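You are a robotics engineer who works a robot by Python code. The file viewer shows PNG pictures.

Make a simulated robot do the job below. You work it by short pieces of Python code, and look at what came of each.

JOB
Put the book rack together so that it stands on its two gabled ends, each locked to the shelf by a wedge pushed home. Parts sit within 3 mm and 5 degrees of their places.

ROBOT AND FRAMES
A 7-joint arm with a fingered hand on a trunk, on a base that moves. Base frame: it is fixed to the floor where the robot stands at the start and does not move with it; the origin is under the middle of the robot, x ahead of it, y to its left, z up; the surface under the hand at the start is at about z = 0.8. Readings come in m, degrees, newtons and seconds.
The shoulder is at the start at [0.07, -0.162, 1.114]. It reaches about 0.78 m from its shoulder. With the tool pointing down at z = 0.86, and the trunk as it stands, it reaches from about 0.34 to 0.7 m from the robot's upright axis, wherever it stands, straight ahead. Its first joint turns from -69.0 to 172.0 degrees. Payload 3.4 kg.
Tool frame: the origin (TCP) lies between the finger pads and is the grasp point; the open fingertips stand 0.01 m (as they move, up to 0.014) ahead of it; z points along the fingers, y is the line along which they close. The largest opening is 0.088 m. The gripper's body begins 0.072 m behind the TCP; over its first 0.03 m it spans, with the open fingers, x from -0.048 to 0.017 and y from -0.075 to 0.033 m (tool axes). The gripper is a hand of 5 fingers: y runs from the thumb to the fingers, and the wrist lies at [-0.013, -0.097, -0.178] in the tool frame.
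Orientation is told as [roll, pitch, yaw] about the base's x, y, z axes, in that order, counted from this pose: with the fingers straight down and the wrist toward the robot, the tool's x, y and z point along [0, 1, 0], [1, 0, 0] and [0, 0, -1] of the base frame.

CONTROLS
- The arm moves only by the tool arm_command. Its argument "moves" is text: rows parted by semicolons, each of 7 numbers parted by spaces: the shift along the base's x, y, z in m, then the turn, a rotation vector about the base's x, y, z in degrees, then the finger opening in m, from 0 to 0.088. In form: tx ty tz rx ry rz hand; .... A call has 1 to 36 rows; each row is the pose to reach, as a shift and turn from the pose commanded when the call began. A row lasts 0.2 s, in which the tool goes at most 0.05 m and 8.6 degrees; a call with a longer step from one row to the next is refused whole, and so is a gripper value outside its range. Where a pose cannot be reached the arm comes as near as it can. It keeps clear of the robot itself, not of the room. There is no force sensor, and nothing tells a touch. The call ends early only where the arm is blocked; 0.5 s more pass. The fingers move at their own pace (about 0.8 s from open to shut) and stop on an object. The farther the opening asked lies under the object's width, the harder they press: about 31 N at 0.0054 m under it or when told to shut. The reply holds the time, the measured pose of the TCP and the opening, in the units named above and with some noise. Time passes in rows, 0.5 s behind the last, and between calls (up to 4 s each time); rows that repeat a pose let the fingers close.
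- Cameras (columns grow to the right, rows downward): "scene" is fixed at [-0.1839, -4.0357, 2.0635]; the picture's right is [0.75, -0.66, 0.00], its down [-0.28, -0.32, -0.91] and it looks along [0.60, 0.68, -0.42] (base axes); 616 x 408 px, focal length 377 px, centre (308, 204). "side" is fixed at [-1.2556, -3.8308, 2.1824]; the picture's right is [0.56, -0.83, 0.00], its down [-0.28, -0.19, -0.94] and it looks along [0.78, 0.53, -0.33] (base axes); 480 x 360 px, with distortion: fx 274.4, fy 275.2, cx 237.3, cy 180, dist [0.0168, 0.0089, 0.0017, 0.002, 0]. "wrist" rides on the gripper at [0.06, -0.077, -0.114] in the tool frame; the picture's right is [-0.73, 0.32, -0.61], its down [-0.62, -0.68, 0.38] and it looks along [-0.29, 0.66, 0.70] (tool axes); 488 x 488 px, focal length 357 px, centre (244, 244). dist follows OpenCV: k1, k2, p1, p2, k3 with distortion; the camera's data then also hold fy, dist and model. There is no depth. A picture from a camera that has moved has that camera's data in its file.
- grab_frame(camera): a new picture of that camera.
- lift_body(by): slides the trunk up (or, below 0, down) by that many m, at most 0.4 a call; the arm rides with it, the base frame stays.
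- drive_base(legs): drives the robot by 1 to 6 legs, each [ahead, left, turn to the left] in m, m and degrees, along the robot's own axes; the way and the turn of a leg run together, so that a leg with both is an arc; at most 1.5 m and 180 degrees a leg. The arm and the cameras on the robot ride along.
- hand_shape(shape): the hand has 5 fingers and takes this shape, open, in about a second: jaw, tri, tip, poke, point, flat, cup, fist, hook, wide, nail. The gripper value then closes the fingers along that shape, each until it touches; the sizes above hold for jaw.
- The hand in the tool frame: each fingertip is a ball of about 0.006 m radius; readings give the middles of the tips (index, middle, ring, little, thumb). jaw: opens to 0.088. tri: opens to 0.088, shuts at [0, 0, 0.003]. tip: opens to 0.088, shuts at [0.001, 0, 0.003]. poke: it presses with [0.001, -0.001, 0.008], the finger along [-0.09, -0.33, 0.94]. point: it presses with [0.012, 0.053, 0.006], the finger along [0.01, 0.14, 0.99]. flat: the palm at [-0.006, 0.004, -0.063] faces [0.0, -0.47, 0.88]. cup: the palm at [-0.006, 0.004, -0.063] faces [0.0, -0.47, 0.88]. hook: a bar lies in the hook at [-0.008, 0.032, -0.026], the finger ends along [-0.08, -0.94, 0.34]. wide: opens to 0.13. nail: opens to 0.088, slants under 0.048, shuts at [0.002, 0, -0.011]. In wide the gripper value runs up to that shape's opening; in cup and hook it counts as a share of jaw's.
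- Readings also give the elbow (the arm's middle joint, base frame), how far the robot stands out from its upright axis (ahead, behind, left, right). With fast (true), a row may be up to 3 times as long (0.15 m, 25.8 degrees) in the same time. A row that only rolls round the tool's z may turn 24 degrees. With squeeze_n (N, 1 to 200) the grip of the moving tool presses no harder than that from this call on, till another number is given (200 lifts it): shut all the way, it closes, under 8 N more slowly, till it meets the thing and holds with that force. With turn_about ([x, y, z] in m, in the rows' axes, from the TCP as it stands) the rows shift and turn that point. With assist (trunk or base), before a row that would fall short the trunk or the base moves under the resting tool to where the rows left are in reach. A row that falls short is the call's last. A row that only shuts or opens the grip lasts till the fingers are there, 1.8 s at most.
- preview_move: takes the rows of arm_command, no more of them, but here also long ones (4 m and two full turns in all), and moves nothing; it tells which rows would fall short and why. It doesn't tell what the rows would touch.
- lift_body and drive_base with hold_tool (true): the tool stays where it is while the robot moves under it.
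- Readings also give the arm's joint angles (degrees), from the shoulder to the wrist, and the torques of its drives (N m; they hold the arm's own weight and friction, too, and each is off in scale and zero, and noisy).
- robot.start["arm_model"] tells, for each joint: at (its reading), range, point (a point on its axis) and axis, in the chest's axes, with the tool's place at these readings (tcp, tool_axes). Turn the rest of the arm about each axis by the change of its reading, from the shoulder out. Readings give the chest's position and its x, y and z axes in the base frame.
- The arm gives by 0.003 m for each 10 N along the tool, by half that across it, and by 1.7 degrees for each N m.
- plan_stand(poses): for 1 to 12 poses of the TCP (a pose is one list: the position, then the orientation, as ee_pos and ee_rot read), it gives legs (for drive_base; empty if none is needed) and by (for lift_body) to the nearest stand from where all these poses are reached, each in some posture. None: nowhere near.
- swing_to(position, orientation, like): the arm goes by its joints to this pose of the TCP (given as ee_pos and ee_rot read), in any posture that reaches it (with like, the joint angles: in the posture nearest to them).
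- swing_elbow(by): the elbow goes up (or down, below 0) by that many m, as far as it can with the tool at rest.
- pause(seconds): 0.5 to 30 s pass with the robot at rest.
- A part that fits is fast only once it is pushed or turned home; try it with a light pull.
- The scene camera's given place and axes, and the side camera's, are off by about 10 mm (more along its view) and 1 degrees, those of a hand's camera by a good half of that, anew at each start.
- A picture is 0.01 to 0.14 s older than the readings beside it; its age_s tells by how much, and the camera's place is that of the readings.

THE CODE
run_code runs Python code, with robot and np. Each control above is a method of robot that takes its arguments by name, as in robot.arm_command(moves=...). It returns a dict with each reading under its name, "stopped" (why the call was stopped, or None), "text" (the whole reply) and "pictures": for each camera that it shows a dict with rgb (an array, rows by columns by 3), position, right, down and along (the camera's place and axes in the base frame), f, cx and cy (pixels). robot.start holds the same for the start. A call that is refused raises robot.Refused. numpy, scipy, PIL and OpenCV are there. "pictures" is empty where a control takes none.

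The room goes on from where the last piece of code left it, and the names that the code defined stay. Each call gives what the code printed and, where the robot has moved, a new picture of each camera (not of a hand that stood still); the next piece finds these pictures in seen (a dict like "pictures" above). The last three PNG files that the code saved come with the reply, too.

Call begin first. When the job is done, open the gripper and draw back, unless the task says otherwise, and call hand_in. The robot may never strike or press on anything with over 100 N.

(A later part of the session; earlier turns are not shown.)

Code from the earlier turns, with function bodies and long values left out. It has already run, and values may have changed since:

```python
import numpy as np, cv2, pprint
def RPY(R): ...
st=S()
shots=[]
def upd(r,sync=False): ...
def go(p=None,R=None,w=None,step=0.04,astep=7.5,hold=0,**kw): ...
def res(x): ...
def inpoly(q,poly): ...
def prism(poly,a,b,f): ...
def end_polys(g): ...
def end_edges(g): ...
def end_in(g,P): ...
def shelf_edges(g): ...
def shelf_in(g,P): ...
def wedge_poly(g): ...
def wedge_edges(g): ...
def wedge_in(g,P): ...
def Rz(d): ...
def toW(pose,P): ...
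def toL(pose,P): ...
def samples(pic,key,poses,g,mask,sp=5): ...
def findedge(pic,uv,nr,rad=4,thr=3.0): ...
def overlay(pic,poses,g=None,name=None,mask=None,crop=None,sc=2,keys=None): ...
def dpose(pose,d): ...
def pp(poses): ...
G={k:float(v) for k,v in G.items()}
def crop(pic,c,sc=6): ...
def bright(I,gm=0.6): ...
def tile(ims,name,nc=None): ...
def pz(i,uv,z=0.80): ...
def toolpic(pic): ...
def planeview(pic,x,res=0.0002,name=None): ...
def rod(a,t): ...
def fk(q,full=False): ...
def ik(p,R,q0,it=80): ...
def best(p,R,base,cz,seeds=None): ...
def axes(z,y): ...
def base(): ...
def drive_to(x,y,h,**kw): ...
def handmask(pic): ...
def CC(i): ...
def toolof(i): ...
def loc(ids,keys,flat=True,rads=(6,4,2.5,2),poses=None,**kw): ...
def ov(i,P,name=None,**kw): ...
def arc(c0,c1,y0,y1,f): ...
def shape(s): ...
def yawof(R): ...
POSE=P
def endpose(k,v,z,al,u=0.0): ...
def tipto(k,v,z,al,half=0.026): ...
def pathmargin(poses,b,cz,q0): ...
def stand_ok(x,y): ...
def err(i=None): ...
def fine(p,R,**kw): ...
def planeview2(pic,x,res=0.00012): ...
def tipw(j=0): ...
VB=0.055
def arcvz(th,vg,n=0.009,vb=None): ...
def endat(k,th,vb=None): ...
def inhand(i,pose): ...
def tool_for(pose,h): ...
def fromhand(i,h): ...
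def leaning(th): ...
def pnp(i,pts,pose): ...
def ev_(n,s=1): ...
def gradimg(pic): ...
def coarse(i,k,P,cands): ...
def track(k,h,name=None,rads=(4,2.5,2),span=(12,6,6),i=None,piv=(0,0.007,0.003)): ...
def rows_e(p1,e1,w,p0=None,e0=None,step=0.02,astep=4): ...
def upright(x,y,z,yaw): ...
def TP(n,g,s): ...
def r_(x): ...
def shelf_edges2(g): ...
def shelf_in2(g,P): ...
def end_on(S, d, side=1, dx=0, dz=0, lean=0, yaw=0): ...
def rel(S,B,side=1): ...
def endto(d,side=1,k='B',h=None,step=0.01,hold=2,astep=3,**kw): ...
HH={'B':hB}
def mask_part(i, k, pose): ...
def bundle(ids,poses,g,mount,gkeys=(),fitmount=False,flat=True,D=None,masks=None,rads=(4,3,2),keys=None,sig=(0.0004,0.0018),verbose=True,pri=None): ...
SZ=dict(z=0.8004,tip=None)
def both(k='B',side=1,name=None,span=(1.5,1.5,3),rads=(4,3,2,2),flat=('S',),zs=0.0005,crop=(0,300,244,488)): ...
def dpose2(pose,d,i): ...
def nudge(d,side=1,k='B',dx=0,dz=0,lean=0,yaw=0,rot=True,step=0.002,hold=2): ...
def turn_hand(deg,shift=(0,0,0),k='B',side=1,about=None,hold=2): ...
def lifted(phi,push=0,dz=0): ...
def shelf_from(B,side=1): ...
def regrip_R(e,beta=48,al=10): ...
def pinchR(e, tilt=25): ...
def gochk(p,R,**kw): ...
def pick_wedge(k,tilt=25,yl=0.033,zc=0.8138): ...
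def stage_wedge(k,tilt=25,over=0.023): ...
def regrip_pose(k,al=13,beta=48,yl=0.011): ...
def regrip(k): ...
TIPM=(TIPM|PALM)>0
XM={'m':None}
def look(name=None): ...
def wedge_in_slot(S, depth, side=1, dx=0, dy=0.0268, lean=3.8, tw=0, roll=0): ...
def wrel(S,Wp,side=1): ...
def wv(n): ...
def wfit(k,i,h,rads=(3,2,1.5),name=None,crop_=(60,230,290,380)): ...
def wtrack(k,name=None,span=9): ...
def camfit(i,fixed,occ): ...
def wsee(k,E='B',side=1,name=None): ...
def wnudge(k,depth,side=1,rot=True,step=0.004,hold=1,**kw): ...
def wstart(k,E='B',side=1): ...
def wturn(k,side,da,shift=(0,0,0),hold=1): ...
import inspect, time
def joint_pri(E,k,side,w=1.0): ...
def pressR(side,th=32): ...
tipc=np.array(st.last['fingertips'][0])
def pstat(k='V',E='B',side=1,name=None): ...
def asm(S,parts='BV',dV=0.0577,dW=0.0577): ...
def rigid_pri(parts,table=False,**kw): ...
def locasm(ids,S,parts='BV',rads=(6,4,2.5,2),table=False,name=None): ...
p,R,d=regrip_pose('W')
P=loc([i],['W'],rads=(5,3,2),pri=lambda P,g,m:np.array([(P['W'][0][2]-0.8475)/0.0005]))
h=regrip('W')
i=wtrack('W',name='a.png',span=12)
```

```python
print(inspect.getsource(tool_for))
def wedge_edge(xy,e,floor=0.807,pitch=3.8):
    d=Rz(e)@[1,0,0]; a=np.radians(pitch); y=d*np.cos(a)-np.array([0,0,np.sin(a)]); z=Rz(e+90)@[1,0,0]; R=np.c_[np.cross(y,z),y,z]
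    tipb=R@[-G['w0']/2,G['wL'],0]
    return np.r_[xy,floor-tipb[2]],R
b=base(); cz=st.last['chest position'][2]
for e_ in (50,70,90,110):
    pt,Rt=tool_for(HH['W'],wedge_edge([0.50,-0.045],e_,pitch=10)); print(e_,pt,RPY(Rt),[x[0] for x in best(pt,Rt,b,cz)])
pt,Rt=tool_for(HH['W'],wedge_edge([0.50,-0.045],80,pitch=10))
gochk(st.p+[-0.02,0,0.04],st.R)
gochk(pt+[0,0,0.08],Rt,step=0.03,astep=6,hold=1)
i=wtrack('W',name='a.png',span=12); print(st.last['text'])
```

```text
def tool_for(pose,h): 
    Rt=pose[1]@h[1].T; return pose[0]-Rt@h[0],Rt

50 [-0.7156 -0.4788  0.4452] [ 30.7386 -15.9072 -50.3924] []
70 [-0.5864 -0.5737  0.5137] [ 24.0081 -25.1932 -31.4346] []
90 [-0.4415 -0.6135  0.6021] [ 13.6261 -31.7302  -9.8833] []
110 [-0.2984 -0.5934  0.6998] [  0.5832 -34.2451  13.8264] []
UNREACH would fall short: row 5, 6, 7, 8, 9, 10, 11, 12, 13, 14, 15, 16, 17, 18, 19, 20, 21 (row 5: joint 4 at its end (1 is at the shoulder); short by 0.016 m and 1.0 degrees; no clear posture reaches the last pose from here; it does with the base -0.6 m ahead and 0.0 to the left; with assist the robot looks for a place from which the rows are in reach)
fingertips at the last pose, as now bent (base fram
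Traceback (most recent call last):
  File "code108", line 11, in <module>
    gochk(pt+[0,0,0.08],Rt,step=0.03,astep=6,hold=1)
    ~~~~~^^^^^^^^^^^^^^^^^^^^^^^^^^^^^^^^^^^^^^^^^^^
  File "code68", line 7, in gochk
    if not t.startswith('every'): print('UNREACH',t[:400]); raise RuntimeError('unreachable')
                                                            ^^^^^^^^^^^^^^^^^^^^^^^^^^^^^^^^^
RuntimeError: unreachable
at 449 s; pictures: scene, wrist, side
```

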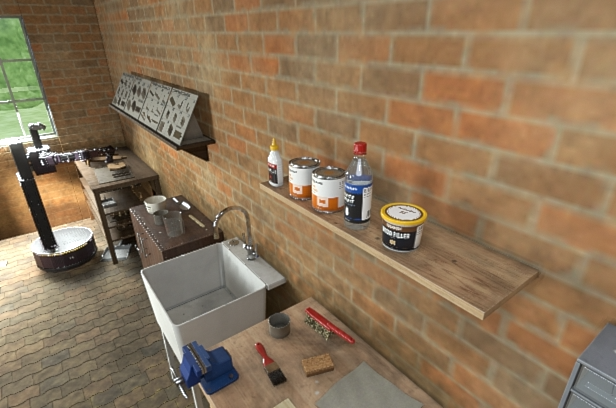

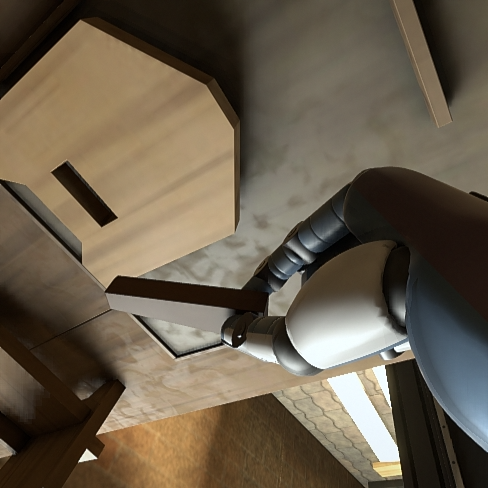

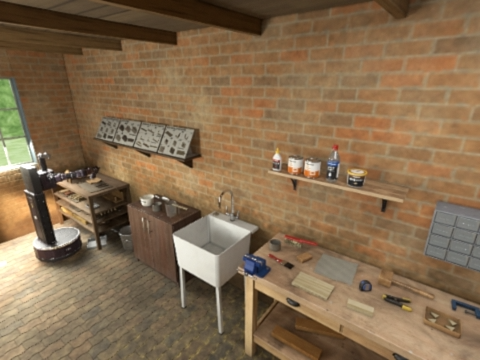

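```python
for e_ in (50,70,90,110):
    pt,Rt=tool_for(wedge_edge([0.50,-0.045],e_,pitch=10),HH['W']); print(e_,pt,RPY(Rt),[x[0] for x in best(pt,Rt,b,cz)])
pt,Rt=tool_for(wedge_edge([0.50,-0.045],85,pitch=10),HH['W'])
assert abs(pt[2]-0.825)<0.02 and np.linalg.norm(pt[:2]-[0.5,-0.04])<0.03
gochk(pt+[0,0,0.08],Rt,step=0.03,astep=6,hold=1)
i=wtrack('W',name='a.png',span=12); print(st.last['text'])
```

```text
50 [ 0.5051 -0.0379  0.8265] [ 33.3482  -8.3002 -48.4839] [2]
70 [ 0.5023 -0.0366  0.8265] [ 33.3482  -8.3002 -28.4839] [2]
90 [ 0.4993 -0.0363  0.8265] [33.3482 -8.3002 -8.4839] [2, 2, 2, 2]
110 [ 0.4964 -0.0371  0.8265] [33.3482 -8.3002 11.5161] [21, 21, 21]
shot 171
 rms 0.35 n 119 tips [[0.0023, 0.0103, -0.0096], [0.001, 0.0114, 0.0094]] tip in tool [ 0.0437 -0.0063  0.0484] turn [-1.6 -0.1 -1. ]
time: 453.7
ee_pos: [0.5006, -0.0362, 0.9041]
ee_rot: [33.4, -8.1, -13.4]
width: 0.0085
shape: tip
fingertips: [[0.0012, 0.0101, 0.0035], [-0.0068, -0.002, -0.0488], [-0.021, -0.0048, -0.0555], [-0.0306, -0.0048, -0.0587], [0.0007, -0.009, 0.0027]]
joint angles: [109.7, 19.7, -119.7, 132.6, 30.2, -73.0, 155.6]
joint torques: [11.57, 0.69, 4.58, -0.85, -0.61, -0.36, 0.04]
elbow: [0.4037, -0.3427, 1.1574]
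joints allow a turn about the tool's z of: [30.0, -360.0]
trunk travel left (down, up): [-0.556, 0.384]
robot x, y, heading: [0.0471, -0.0972, -0.4]
stands out: [0.478, 0.261, 0.261, 0.316]
chest position: [0.0506, -0.0981, 1.0709]
chest axes: [[1.0, -0.0035, -0.0008], [0.0035, 1.0, 0.001], [0.0008, -0.001, 1.0]]
at 454 s; pictures: scene, wrist, side, a.png
```

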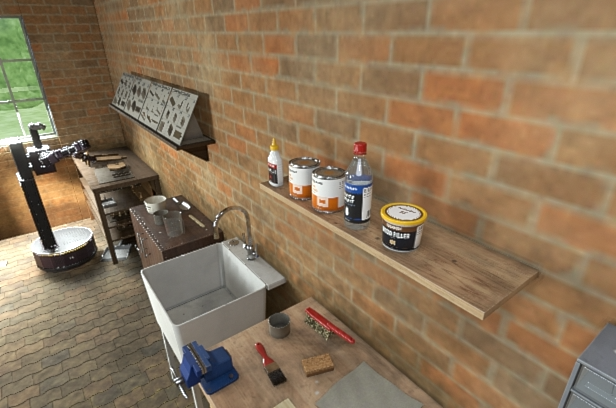

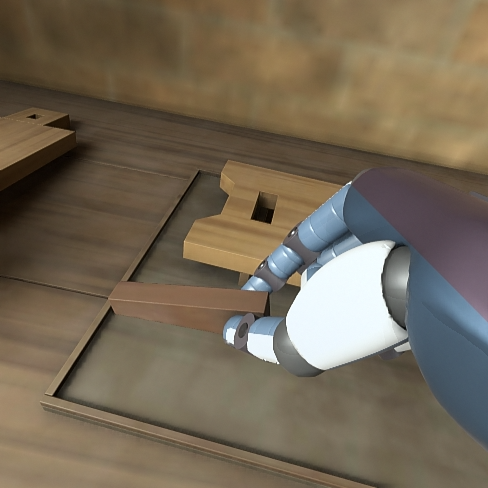

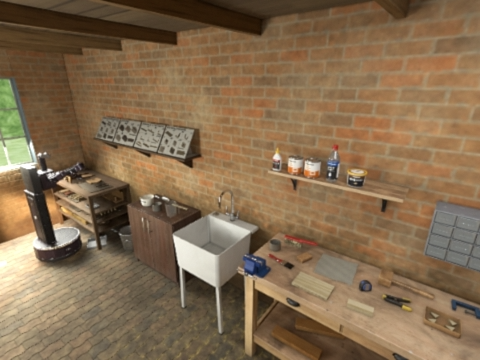

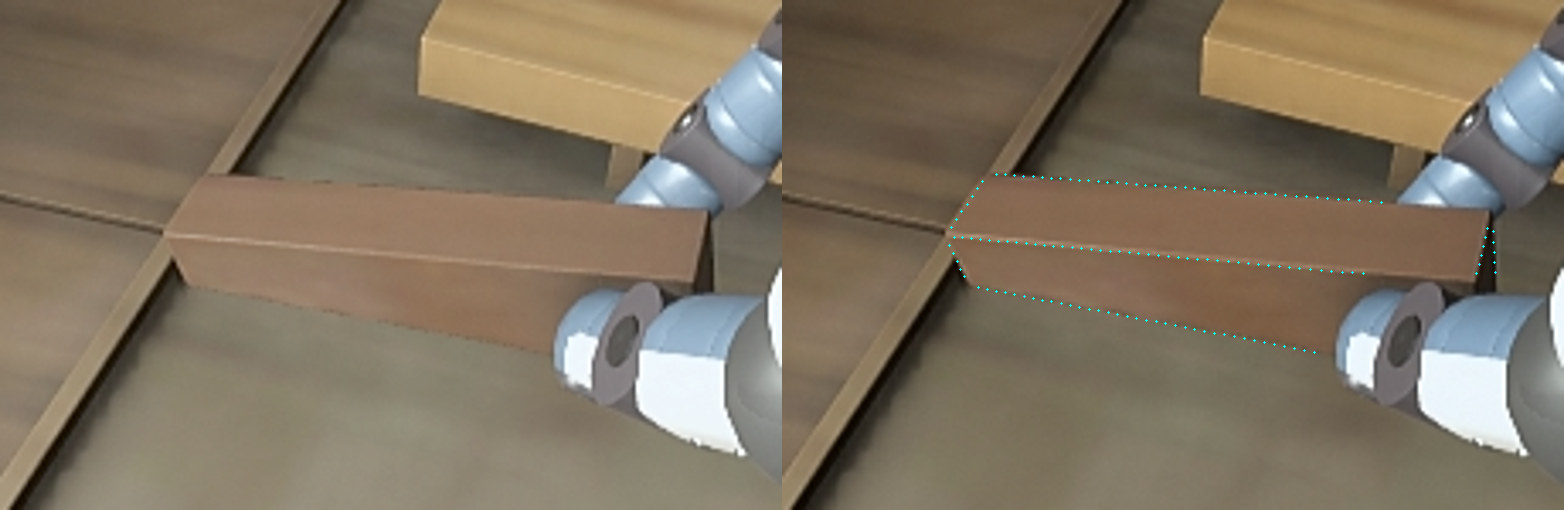

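```python
pt,Rt=tool_for(wedge_edge([0.505,-0.05],103,pitch=9),HH['W'])
gochk(pt+[0,0,0.02],Rt,step=0.02,astep=5,hold=1)
i=wtrack('W',span=9)
pt,Rt=tool_for(wedge_edge([0.505,-0.05],103,pitch=8),HH['W'])
fine(pt+[0,0,0.002],Rt,step=0.006,hold=1); print(err()[0],st.last['joint torques'][:4])
def wlow(k='W'):
    P=POSE[k]; hb=toW(P,np.array([-G['w1']/2,0,0]))[2]; tb=toW(P,np.array([-G['w0']/2,G['wL'],0]))[2]
    print('head bottom %.4f tip bottom %.4f roll %.1f'%(hb,tb,np.degrees(np.arcsin(P[1][2,2]))),err()[0].round(4),st.last['joint torques'][:4]); return hb,tb
i=wtrack('W',span=9); hb,tb=wlow()
pc=toW(POSE['W'],np.array([-0.0095,0.010,0]))[2]
go(st.p+[0,0,0.8072-pc],step=0.002,hold=2)
i=wtrack('W',name='a.png',span=9); hb,tb=wlow()
```

```text
shot 172
 rms 0.26 n 119 tips [[0.0014, 0.0105, -0.0099], [0.0003, 0.0114, 0.0091]] tip in tool [ 0.0437 -0.0061  0.0484] turn [-0.5 -0.6 -0.6]
[-0.0001 -0.0019 -0.0012] [11.94, -0.59, 5.36, 0.0]
shot 173
 rms 0.25 n 121 tips [[0.0009, 0.0106, -0.0102], [-0.0003, 0.0114, 0.0089]] tip in tool [ 0.0464 -0.0055  0.0456] turn [-0.  -0.7  0. ]
head bottom 0.8151 tip bottom 0.8132 roll -0.0 [-0.0001 -0.0019 -0.0012] [11.94, -0.59, 5.36, 0.0]
shot 174
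 rms 0.25 n 123 tips [[-0.0002, 0.0105, -0.0102], [-0.0005, 0.0111, 0.0096]] tip in tool [ 0.0508 -0.0045  0.0409] turn [-0.7 -1.1  0.5]
head bottom 0.8087 tip bottom 0.8133 roll -0.3 [-0.0002 -0.0022 -0.0001] [10.0, -0.31, 3.88, 0.88]
at 458 s; pictures: scene, wrist, side, a.png
```

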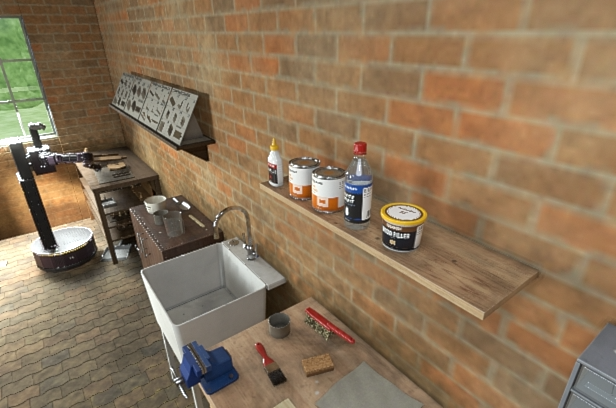

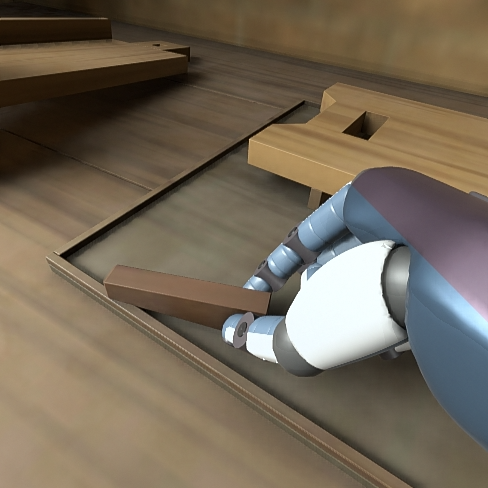

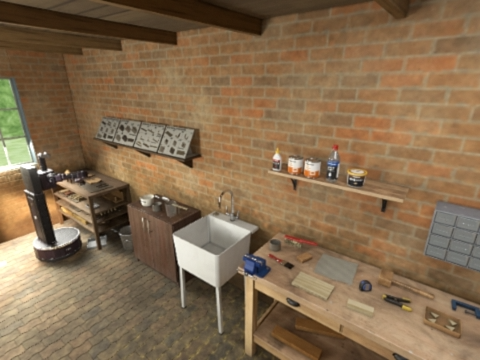

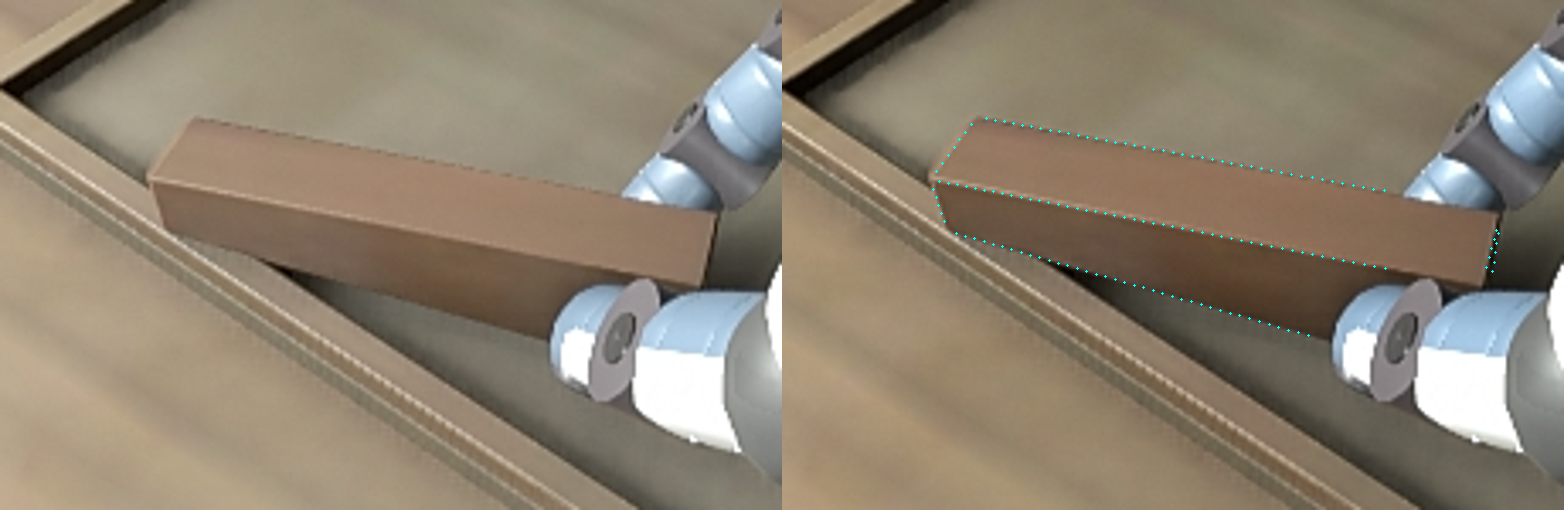

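```python
go(st.p+[0,0,0.015],step=0.005,hold=0)
pt,Rt=tool_for(wedge_edge([0.528,-0.05],98,pitch=5),HH['W']); print(pt,RPY(Rt))
gochk(pt+[0,0,0.014],Rt,step=0.01,astep=4,hold=1)
i=wtrack('W',span=9); wlow()
pt,Rt=tool_for(wedge_edge([0.528,-0.05],98,pitch=5),HH['W'])
fine(pt+[0,0,0.002],Rt,step=0.005,hold=1)
i=wtrack('W',span=9); hb,tb=wlow()
pc=toW(POSE['W'],np.array([-0.0095,0.010,0]))[2]
go(st.p+[0,0,0.8068-pc],step=0.002,hold=2)
i=wtrack('W',name='a.png',span=9); hb,tb=wlow()
```

```text
[ 0.5266 -0.0419  0.819 ] [33.1849 -4.7899  4.2585]
shot 175
 rms 0.30 n 119 tips [[0.0025, 0.0103, -0.0095], [0.0013, 0.0096, 0.0092]] tip in tool [ 0.0444 -0.0048  0.0483] turn [1.6 1.4 0.9]
head bottom 0.8195 tip bottom 0.8096 roll 1.5 [ 0.0005 -0.0007 -0.0019] [12.36, 0.57, 5.21, -0.1]
shot 176
 rms 0.30 n 119 tips [[0.0022, 0.0103, -0.0094], [0.0013, 0.0096, 0.0093]] tip in tool [ 0.0444 -0.0046  0.0484] turn [-0.9 -0.9 -0.2]
head bottom 0.8110 tip bottom 0.8088 roll -0.7 [-0.0003 -0.0013 -0.002 ] [12.15, 0.51, 5.46, 0.76]
shot 177
 rms 0.28 n 122 tips [[0.001, 0.0106, -0.0099], [0.0004, 0.0102, 0.0095]] tip in tool [ 0.0459 -0.0046  0.0465] turn [ 0.2 -0.4 -0.2]
head bottom 0.8077 tip bottom 0.8069 roll -0.8 [-0.0008 -0.0021 -0.0023] [11.29, 0.84, 3.98, 0.32]
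at 462 s; pictures: scene, wrist, side, a.png
```

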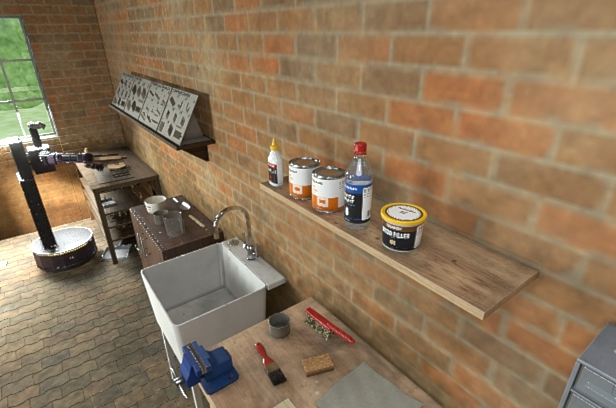

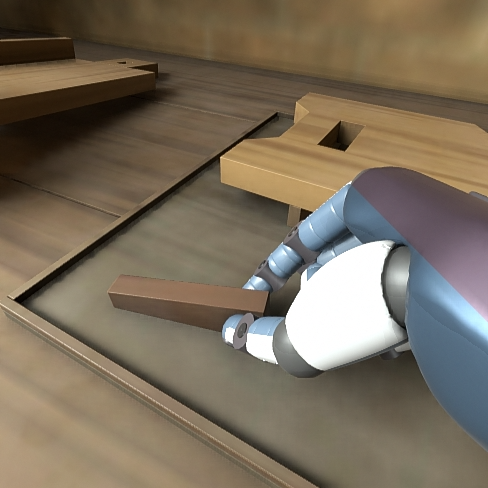

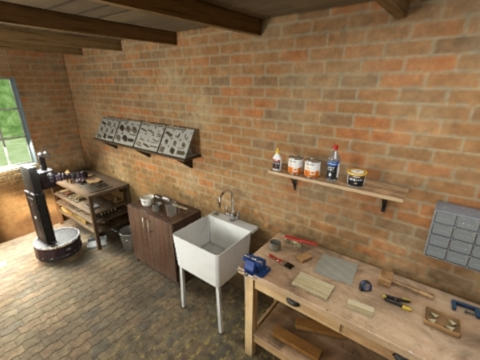

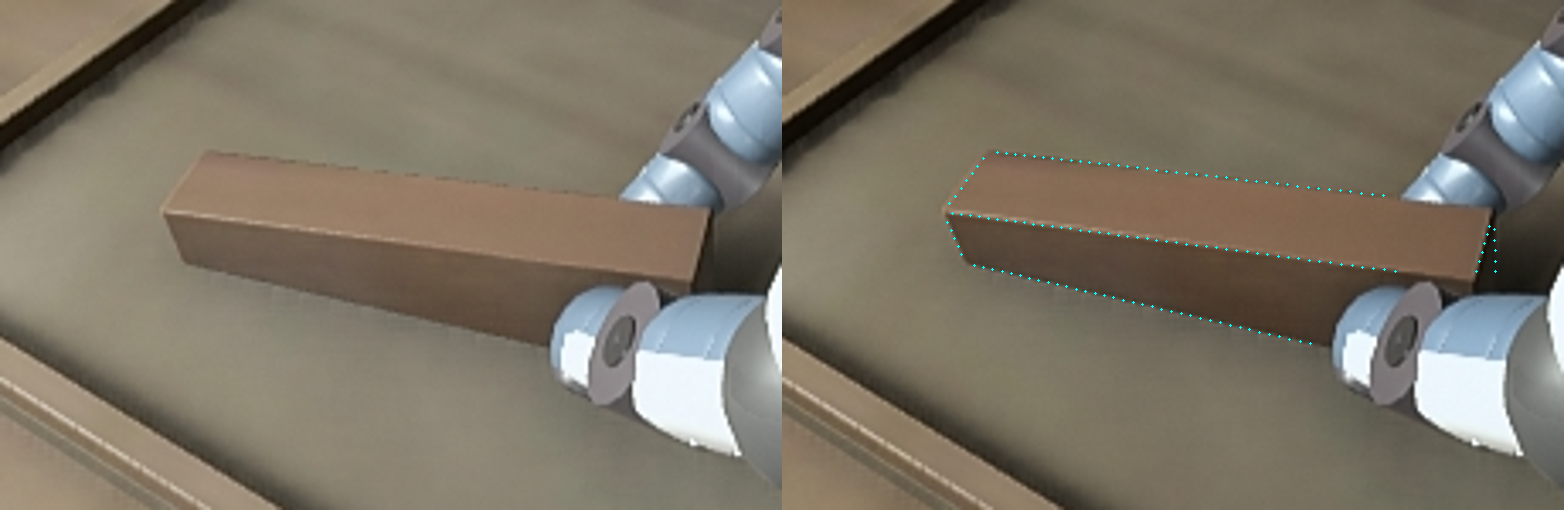

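```python
go(st.p+[0,0,-0.0008],hold=1)
go(w=0.014,hold=2); go(w=0.020,hold=2); go(w=0.03,hold=2); XM['m']=None
WP=(st.p.copy(),st.R.copy())
go(st.p+[0,0,0.03],step=0.01,hold=1); i1=look()
go(st.p+[0,-0.02,0.04],step=0.02,hold=2); i=look()
P=loc([i1,i],['W'],flat=False,rads=(6,4,2.5,2)); POSE.update(P); wlow(); ov(i,{q:POSE[q] for q in 'WA'},'a.png')
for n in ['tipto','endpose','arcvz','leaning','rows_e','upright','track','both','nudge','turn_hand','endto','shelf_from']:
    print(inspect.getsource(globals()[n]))
for j in range(0,88):
    l=shots[j]['last']
    print(j,l['time'],l['ee_pos'],l['ee_rot'],l['width'],l['shape'],[round(x) for x in l['joint angles']],l['robot x, y, heading'],l['chest position'][2])
```

```text
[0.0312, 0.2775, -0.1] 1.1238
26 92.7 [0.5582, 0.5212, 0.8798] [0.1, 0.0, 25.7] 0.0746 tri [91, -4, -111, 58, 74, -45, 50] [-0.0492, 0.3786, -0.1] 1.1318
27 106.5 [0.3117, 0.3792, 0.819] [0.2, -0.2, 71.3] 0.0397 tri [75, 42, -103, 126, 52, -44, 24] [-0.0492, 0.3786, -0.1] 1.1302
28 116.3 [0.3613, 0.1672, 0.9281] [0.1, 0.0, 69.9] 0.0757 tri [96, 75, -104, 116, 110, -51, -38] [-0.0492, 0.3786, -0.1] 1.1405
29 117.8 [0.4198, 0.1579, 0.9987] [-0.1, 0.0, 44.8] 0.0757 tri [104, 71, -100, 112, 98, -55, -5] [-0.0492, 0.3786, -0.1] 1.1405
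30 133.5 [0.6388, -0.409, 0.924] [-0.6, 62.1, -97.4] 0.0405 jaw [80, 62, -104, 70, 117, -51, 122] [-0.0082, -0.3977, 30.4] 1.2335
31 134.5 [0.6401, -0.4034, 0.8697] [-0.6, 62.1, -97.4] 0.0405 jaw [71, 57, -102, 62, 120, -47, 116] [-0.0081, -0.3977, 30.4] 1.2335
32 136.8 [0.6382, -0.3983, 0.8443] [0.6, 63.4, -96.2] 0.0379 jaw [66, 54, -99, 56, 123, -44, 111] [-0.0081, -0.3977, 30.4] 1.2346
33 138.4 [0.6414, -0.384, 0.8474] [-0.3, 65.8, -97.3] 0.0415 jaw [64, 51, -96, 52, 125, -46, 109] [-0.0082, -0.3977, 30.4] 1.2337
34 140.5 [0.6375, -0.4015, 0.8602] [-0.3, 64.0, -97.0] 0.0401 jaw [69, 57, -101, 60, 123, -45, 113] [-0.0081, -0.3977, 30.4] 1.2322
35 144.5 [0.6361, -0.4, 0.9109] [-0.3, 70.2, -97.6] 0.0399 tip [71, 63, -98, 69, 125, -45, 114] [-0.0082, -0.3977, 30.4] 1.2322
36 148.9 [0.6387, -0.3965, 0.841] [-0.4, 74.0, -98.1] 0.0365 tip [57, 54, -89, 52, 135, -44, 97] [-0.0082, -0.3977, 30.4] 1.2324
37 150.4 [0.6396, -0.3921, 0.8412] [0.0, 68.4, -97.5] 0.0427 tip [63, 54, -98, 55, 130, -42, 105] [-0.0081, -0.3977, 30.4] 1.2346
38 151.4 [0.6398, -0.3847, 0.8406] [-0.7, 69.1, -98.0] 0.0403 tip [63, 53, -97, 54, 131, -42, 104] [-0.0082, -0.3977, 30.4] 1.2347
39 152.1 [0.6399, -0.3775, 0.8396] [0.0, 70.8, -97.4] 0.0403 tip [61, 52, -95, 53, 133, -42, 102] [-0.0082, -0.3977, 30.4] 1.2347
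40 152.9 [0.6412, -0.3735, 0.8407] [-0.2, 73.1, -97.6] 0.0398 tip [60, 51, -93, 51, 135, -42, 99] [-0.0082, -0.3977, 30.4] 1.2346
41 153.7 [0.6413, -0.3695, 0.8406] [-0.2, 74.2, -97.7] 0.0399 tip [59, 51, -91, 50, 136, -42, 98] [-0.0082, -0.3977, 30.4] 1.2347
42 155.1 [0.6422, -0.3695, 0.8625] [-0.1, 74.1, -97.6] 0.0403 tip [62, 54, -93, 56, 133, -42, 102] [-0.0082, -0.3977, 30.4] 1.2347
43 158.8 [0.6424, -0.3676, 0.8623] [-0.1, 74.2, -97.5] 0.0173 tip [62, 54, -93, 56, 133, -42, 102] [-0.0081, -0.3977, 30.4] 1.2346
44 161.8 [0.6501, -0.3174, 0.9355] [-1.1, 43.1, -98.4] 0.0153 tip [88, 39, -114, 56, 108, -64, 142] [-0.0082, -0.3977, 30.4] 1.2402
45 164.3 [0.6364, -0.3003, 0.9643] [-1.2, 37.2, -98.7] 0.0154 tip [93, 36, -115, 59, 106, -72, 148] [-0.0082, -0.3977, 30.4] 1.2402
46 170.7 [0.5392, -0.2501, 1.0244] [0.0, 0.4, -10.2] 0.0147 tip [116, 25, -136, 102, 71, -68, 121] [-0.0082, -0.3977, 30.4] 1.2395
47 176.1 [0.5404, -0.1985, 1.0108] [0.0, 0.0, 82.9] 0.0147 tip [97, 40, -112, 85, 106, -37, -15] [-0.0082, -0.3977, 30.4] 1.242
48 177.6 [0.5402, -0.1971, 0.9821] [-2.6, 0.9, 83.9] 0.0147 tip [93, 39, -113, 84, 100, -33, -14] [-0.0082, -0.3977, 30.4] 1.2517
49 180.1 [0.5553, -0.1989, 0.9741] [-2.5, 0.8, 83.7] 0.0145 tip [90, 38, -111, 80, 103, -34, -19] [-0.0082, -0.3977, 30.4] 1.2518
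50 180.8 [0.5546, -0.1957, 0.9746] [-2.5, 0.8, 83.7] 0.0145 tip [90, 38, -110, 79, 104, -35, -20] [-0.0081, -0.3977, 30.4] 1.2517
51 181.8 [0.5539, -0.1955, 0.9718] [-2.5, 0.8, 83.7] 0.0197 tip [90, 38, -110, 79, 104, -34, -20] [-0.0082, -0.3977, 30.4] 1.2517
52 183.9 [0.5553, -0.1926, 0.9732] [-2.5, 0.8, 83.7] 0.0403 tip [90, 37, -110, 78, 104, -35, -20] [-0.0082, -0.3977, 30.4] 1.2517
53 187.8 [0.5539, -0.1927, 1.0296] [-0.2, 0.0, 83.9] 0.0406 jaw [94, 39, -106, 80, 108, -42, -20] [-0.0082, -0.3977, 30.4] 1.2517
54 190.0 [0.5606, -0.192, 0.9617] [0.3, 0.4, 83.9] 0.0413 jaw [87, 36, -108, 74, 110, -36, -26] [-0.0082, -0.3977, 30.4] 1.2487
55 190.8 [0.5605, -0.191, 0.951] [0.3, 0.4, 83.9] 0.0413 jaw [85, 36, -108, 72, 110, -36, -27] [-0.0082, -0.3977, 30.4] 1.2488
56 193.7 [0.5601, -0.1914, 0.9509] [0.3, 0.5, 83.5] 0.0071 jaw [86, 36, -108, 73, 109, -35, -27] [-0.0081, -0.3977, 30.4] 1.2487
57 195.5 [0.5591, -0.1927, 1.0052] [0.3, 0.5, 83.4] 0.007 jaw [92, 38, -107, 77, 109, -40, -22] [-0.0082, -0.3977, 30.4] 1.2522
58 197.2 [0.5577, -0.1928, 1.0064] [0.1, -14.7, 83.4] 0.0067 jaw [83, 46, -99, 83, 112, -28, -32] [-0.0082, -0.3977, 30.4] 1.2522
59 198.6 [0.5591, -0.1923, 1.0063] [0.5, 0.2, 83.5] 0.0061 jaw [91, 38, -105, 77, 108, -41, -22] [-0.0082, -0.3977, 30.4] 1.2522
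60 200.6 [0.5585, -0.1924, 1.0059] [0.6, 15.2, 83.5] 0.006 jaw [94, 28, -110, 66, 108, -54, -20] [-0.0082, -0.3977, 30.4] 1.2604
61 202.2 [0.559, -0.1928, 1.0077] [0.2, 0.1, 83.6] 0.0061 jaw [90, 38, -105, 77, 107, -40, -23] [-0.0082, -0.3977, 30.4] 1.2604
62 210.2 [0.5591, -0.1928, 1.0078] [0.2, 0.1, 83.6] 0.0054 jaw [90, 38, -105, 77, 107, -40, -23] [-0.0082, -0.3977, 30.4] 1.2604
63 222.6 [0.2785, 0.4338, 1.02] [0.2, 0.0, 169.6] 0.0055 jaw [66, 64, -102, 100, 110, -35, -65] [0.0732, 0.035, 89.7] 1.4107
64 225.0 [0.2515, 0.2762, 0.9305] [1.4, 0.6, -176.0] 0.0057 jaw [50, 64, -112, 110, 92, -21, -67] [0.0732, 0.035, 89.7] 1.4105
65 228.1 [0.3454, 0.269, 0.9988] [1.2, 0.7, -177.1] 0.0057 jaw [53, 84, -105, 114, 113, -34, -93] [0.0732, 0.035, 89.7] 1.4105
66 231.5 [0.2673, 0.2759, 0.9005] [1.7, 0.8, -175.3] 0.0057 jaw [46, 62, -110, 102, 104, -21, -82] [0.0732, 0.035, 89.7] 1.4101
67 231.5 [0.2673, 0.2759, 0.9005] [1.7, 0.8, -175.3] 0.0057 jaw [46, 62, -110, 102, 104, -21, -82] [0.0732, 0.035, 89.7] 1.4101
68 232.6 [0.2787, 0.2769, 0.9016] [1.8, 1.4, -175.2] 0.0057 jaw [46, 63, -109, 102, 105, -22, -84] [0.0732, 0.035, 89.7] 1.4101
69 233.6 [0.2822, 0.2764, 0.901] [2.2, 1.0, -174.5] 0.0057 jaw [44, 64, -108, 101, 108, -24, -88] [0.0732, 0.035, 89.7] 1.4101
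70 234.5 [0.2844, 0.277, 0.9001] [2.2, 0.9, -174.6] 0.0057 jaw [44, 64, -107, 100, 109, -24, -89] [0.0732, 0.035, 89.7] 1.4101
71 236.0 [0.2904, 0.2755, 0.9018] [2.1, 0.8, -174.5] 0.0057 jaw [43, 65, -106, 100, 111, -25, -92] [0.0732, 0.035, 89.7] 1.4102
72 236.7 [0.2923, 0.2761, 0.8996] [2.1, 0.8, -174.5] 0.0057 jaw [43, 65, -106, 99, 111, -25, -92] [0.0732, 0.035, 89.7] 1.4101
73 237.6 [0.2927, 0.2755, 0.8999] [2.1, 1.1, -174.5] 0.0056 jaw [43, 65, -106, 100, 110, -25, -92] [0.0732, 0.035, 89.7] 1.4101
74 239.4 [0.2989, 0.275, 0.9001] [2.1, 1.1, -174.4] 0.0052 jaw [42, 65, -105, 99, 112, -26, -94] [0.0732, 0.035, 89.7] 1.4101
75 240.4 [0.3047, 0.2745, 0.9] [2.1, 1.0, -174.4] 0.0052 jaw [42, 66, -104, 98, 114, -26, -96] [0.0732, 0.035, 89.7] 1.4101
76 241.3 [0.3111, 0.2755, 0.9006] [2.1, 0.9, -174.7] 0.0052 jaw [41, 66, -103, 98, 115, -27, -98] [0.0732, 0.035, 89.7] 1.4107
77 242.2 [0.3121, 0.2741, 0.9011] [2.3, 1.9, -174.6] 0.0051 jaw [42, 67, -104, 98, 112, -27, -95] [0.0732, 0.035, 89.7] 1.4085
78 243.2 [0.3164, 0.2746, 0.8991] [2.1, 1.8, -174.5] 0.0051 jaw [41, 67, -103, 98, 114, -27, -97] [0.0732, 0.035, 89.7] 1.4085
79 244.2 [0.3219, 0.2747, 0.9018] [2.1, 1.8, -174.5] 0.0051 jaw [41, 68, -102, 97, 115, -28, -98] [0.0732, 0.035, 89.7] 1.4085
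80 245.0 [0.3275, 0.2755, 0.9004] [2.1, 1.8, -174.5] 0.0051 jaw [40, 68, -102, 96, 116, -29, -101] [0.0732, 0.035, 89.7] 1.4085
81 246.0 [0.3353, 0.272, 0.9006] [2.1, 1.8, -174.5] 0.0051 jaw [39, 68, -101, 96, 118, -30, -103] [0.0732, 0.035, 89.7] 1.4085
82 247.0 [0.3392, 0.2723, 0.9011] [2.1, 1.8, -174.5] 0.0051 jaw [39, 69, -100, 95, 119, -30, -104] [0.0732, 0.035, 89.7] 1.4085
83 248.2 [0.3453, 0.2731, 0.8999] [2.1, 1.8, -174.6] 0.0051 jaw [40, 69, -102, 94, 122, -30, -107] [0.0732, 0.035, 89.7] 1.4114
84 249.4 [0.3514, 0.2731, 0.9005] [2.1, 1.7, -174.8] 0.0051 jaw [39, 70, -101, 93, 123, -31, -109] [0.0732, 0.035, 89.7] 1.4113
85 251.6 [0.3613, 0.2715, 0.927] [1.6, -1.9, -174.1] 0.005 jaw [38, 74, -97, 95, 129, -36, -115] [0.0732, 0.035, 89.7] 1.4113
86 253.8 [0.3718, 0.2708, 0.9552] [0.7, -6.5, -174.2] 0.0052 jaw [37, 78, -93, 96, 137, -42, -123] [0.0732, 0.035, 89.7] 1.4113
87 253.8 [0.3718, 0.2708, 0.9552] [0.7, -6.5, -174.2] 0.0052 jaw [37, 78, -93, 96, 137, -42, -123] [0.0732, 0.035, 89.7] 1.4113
at 468 s; pictures: scene, wrist, side, a.png
```

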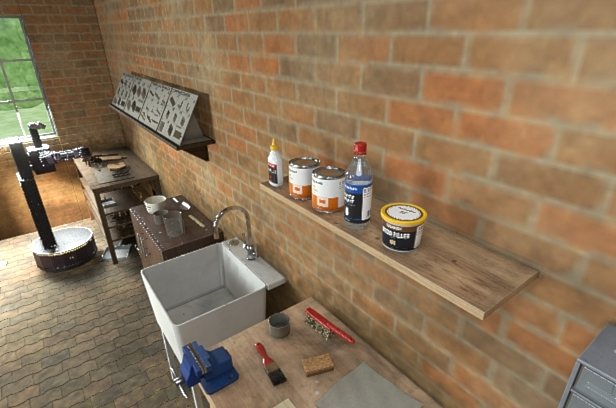

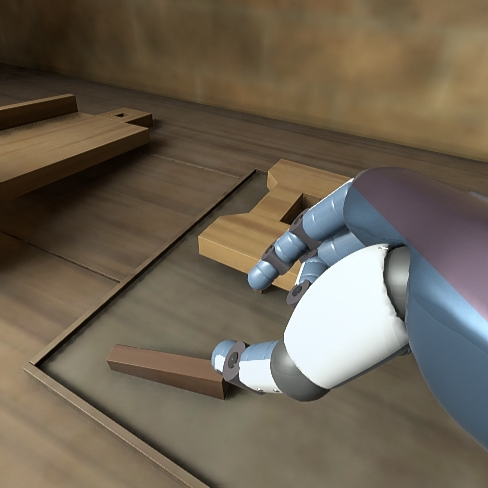

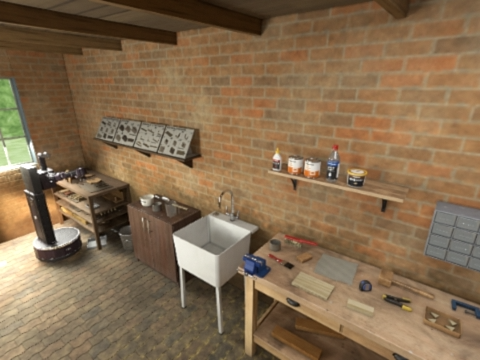

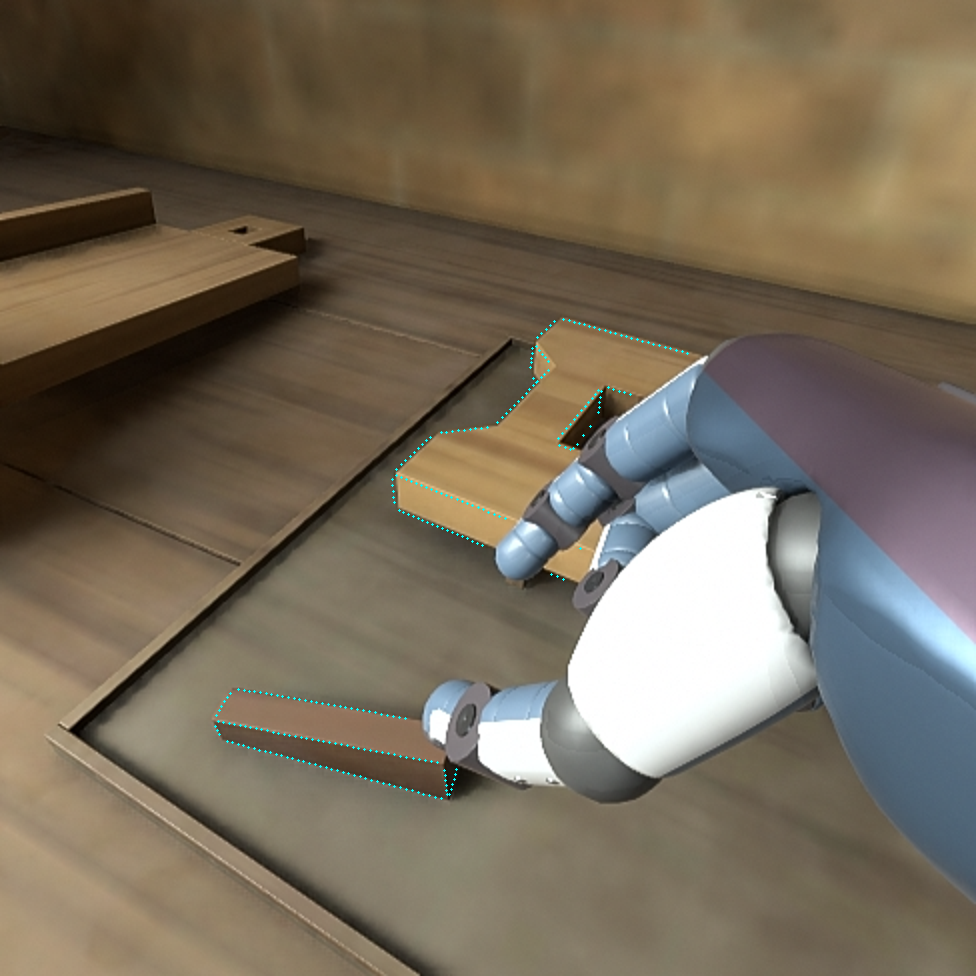

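```python
pp({'W':POSE['W']}); wlow()
print(SZ, VB, {k:(HH[k][0],HH[k][1].round(2)) for k in 'B'})
```

```text
W [ 0.5292 -0.0505  0.8138] [-78.22 -87.33  86.85]
head bottom 0.8036 tip bottom 0.8052 roll 0.5 [-0.0001 -0.0019 -0.0009] [11.84, -0.32, 5.27, -0.69]
{'z': 0.8004, 'tip': None} 0.055 {'B': (array([-0.0048,  0.0028,  0.1449]), array([[-0.99,  0.04,  0.15],
       [-0.15, -0.03, -0.99],
       [-0.03, -1.  ,  0.03]]))}
at 468 s; pictures: none, as the robot has not moved
```

```python
print(shots[66]['last']['elbow'],shots[66]['last']['stands out'],shots[63]['last']['elbow'],shots[63]['last']['stands out'],shots[90]['last']['elbow'])
S=POSE['S']; T0w=toW(S,np.array([0,-0.212,0])); print('T',T0w)
def gable_pose(Bp,flip=False,v=0.150):
    o,R=Bp; z=-R[:,1]; y=-R[:,2]*(1 if not flip else -1)
    return toW(Bp,np.array([0,v,0])),axes(z,y)
pB,RB=gable_pose(POSE['B']); print(pB,RPY(RB),RPY(gable_pose(POSE['B'],True)[1]))
def swing(poses,c,ang,n):
    p,R=poses[-1]; c=np.r_[c[:2],0]
    return poses+[(c+Rz(ang*j/n)@(p-c),Rz(ang*j/n)@R) for j in range(1,n+1)]
def slide(poses,d,n):
    p,R=poses[-1]; return poses+[(p+np.r_[d[:2],0]*j/n,R) for j in range(1,n+1)]
ax=S[1][:,1]*[1,1,0]; ax/=np.linalg.norm(ax)
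def search(poses,xs,ys,hs,czs,top=6):
    out=[]
    for x in xs:
        for y in ys:
            if not stand_ok(x,y): continue
            for h in hs:
                for cz in czs:
                    for m0,q0,el in best(*poses[0],(x,y,h),cz,seeds=[[110,30,-110,90,80,-50,70],[70,60,-100,90,110,-40,-90]])[:1]:
                        m,qs=pathmargin(poses,(x,y,h),cz,q0); out.append((round(m,1),x,y,h,cz,qs[0],qs[-1]))
    out.sort(key=lambda a:-a[0])
    for o in out[:top]: print(o)
    return out
t0=time.time()
for flip in (False,True):
    poses=swing(slide([gable_pose(POSE['B'],flip)],ax*0.05,1),T0w+ax*0.05,-77,8)
    print(flip,poses[-1][0],RPY(poses[-1][1]))
    search(poses,(0.02,0.10),(0.2,0.33,0.45),(-30,0,30,60,90),(1.2,1.35),top=4); print(time.time()-t0)
```

```text
[0.494, 0.2173, 1.2845] [0.315, 0.261, 0.261, 0.494] [0.4998, 0.2461, 1.3389] [0.456, 0.261, 0.261, 0.498] [0.5293, 0.1541, 1.3298]
T [0.8602 0.2454 0.8004]
[0.506  0.2623 0.9509] [  0.0642  -7.2186 177.1641] [-0.0642  7.2186 -2.8359]
False [0.747  0.5968 0.9509] [  0.0642  -7.2186 100.1641]
(np.float64(5.9), 0.1, 0.2, 90, 1.2, array([  60.,  131., -105.,  110.,  139.,  -75., -135.]), array([ 45.,  74., -34.,  24., 118., -69., -75.]))
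(np.float64(5.1), 0.1, 0.33, 60, 1.2, array([  34.,  115.,  -76.,  113.,  136.,  -76., -138.]), array([ 60.,  60., -52.,  49., 111., -66., -65.]))
(np.float64(1.8), 0.1, 0.45, 60, 1.35, array([  47.,   99., -121.,   87.,  141.,  -61., -170.]), array([ 30.,  55., -21.,  34., 108., -69., -92.]))
(np.float64(1.0), 0.1, 0.45, 60, 1.2, array([  41.,  124.,  -96.,  104.,  133.,  -80., -160.]), array([ 42.,  80., -48.,  63., 128., -63., -74.]))
5.947524547576904
True [0.747  0.5968 0.9509] [ -0.0642   7.2186 -79.8359]
(np.float64(-2.1), 0.1, 0.33, -30, 1.35, array([  66.,    3., -107.,   97.,   32.,  -70.,   83.]), array([  69.,  -23., -119.,   86.,   43.,  -81.,  117.]))
(np.float64(-2.7), 0.02, 0.2, 30, 1.35, array([  66.,   48., -104.,  109.,   33.,  -76.,  112.]), array([  69.,   45., -112.,  118.,   31.,  -81.,  123.]))
(np.float64(-3.2), 0.02, 0.33, 60, 1.35, array([ 28., 101., -98., 123.,   5., -49., 142.]), array([ 24.,  82., -72., 126.,  31., -81., 143.]))
(np.float64(-3.4), 0.1, 0.2, -30, 1.2, array([ 100.,  -22., -108.,   97.,   65.,  -70.,  101.]), array([ 104.,  -23., -109.,  108.,   64.,  -71.,  113.]))
12.483345985412598
at 468 s; pictures: none, as the robot has not moved
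```

```python
def pushR(h,lean=20):   # tool y toward heading h, the poke finger upright
    d=Rz(h)@[1,0,0]; t=np.radians(lean); return axes(d*np.sin(t)-np.array([0,0,np.cos(t)]),d*np.cos(t)+np.array([0,0,np.sin(t)]))
c1=np.array([0.4765,0.3027,0]); f0=toW(S,np.array([-0.0715,-0.105,0.009])); print(f0)
def path1(h0,h1,ang=80,n=8):
    return [(c1+Rz(ang*j/n)@(f0-c1)-pushR(h0+(h1-h0)*j/n)@tipc,pushR(h0+(h1-h0)*j/n)) for j in range(n+1)]
for h0,h1 in ((60,90),(45,60)):
    print(h0,h1,path1(h0,h1)[-1][0]); search(path1(h0,h1),(0.10,),(0.2,0.3,0.4),(0,30,60),(1.1,1.2),top=3)
# second swing
S2=(c1+Rz(80)@(S[0]-c1),Rz(80)@S[1]); B2=asm(S2)['B']; T2=toW(S2,np.array([0,-0.212,0])); ax2=Rz(80)@ax; print('B2',B2[0],'T2',T2)
poses=swing(slide([gable_pose(B2,True)],ax2*0.08,1),T2+ax2*0.08,48,6); print(poses[0][0],RPY(poses[0][1]),poses[-1][0],RPY(poses[-1][1]))
search(poses,(0.10,),(0.1,0.2,0.3,0.4),(0,30,60),(1.2,1.3),top=4);
```

```text
[0.7519 0.179  0.8226]
60 90 [0.6473 0.5506 0.8241]
(np.float64(38.2), 0.1, 0.2, 60, 1.2, array([  2.,  91., -73.,  70.,  66.,  43.,  32.]), array([ 54.,  57., -84.,  68., -25.,  16.,  97.]))
(np.float64(36.5), 0.1, 0.3, 30, 1.2, array([ 42.,  67., -73.,  55., -12.,  38.,  78.]), array([ 60.,  30., -84.,  59., -48.,  29., 106.]))
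(np.float64(30.0), 0.1, 0.2, 30, 1.1, array([ 27.,  60., -24.,  81.,  97., -42., -42.]), array([ 60.,  14., -52.,  53.,  87., -47., -46.]))
45 60 [0.6463 0.5502 0.8241]
(np.float64(46.7), 0.1, 0.4, 30, 1.2, array([ 31.,  74., -70.,  54.,   7.,  34.,  70.]), array([ 52.,  51., -84.,  93.,  14., -18.,  58.]))
(np.float64(44.8), 0.1, 0.3, 30, 1.2, array([ 40.,  73., -75.,  71.,   5.,  15.,  72.]), array([ 51.,  34., -77.,  81.,  23., -25.,  44.]))
(np.float64(39.1), 0.1, 0.2, 30, 1.1, array([ 52.,  74., -71.,  92.,  69., -16.,  11.]), array([ 57.,  19., -63.,  76.,  34., -42.,  27.]))
B2 [0.5172 0.3059 0.8016] T2 [0.5995 0.6706 0.8004]
[0.5212 0.324  0.9504] [-0.019   7.0867 77.2802] [0.7872 0.3024 0.9504] [ -0.019    7.0867 125.2802]
(np.float64(-6.0), 0.1, 0.4, 60, 1.3, array([  60.,  122., -122.,  124.,  105.,   -6.,  -46.]), array([   7.,   81.,  -44.,   29.,  145.,  -81., -128.]))
(np.float64(-10.6), 0.1, 0.1, 0, 1.3, array([ 66.,  -5., -91.,  73.,  65., -55.,   4.]), array([ 69., -13., -76.,  24.,  93., -67., -73.]))
(np.float64(-10.7), 0.1, 0.2, 30, 1.3, array([ 57.,  52., -83., 115.,  54., -53.,  21.]), array([ 70.,  27., -72.,  22., 105., -79., -99.]))
(np.float64(-13.4), 0.1, 0.3, 30, 1.2, array([ 67.,  76., -79., 132.,  73., -56.,  10.]), array([ 85.,  47., -97.,  41., 126., -81., -97.]))
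at 468 s; pictures: none, as the robot has not moved
```

```python
go(st.p+[0,0,0.05],step=0.025)
upd(robot.lift_body(by=1.2-st.last['chest position'][2]),True)
shape('poke')
gochk(np.array([0.55,-0.12,1.06]),[0,-15,15],step=0.03)
drive_to(0.04,0.35,0); drive_to(0.10,0.35,30)
print(st.last['text']); i=look(); ov(i,{k:POSE[k] for k in 'SBV'},'a.png')
```

```text
base [0.0439, 0.3482, -1.0] None [0.533, 0.261, 0.261, 0.364]
base [0.0991, 0.3517, 30.2] None [0.533, 0.261, 0.261, 0.363]
time: 479.5
ee_pos: [0.5405, 0.5905, 1.0609]
ee_rot: [0.4, -14.7, 45.7]
width: 0.0
shape: poke
fingertips: [[0.0016, 0.0012, 0.0032], [-0.008, -0.0025, -0.0399], [-0.0214, -0.0064, -0.0458], [-0.0308, -0.0071, -0.0516], [0.0049, -0.002, -0.0348]]
joint angles: [123.1, 28.6, -127.4, 125.7, 41.6, -54.7, 105.5]
joint torques: [11.61, -0.32, 4.85, -1.91, -0.48, -0.19, 0.03]
elbow: [0.5203, 0.2638, 1.3401]
trunk travel left (down, up): [-0.687, 0.253]
robot x, y, heading: [0.0991, 0.3517, 30.2]
stands out: [0.533, 0.261, 0.261, 0.363]
chest position: [0.1018, 0.3522, 1.2003]
chest axes: [[0.8622, 0.5066, -0.0007], [-0.5065, 0.8622, 0.0015], [0.0013, -0.0009, 1.0]]
shot 180
at 480 s; pictures: scene, wrist, side, a.png
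```

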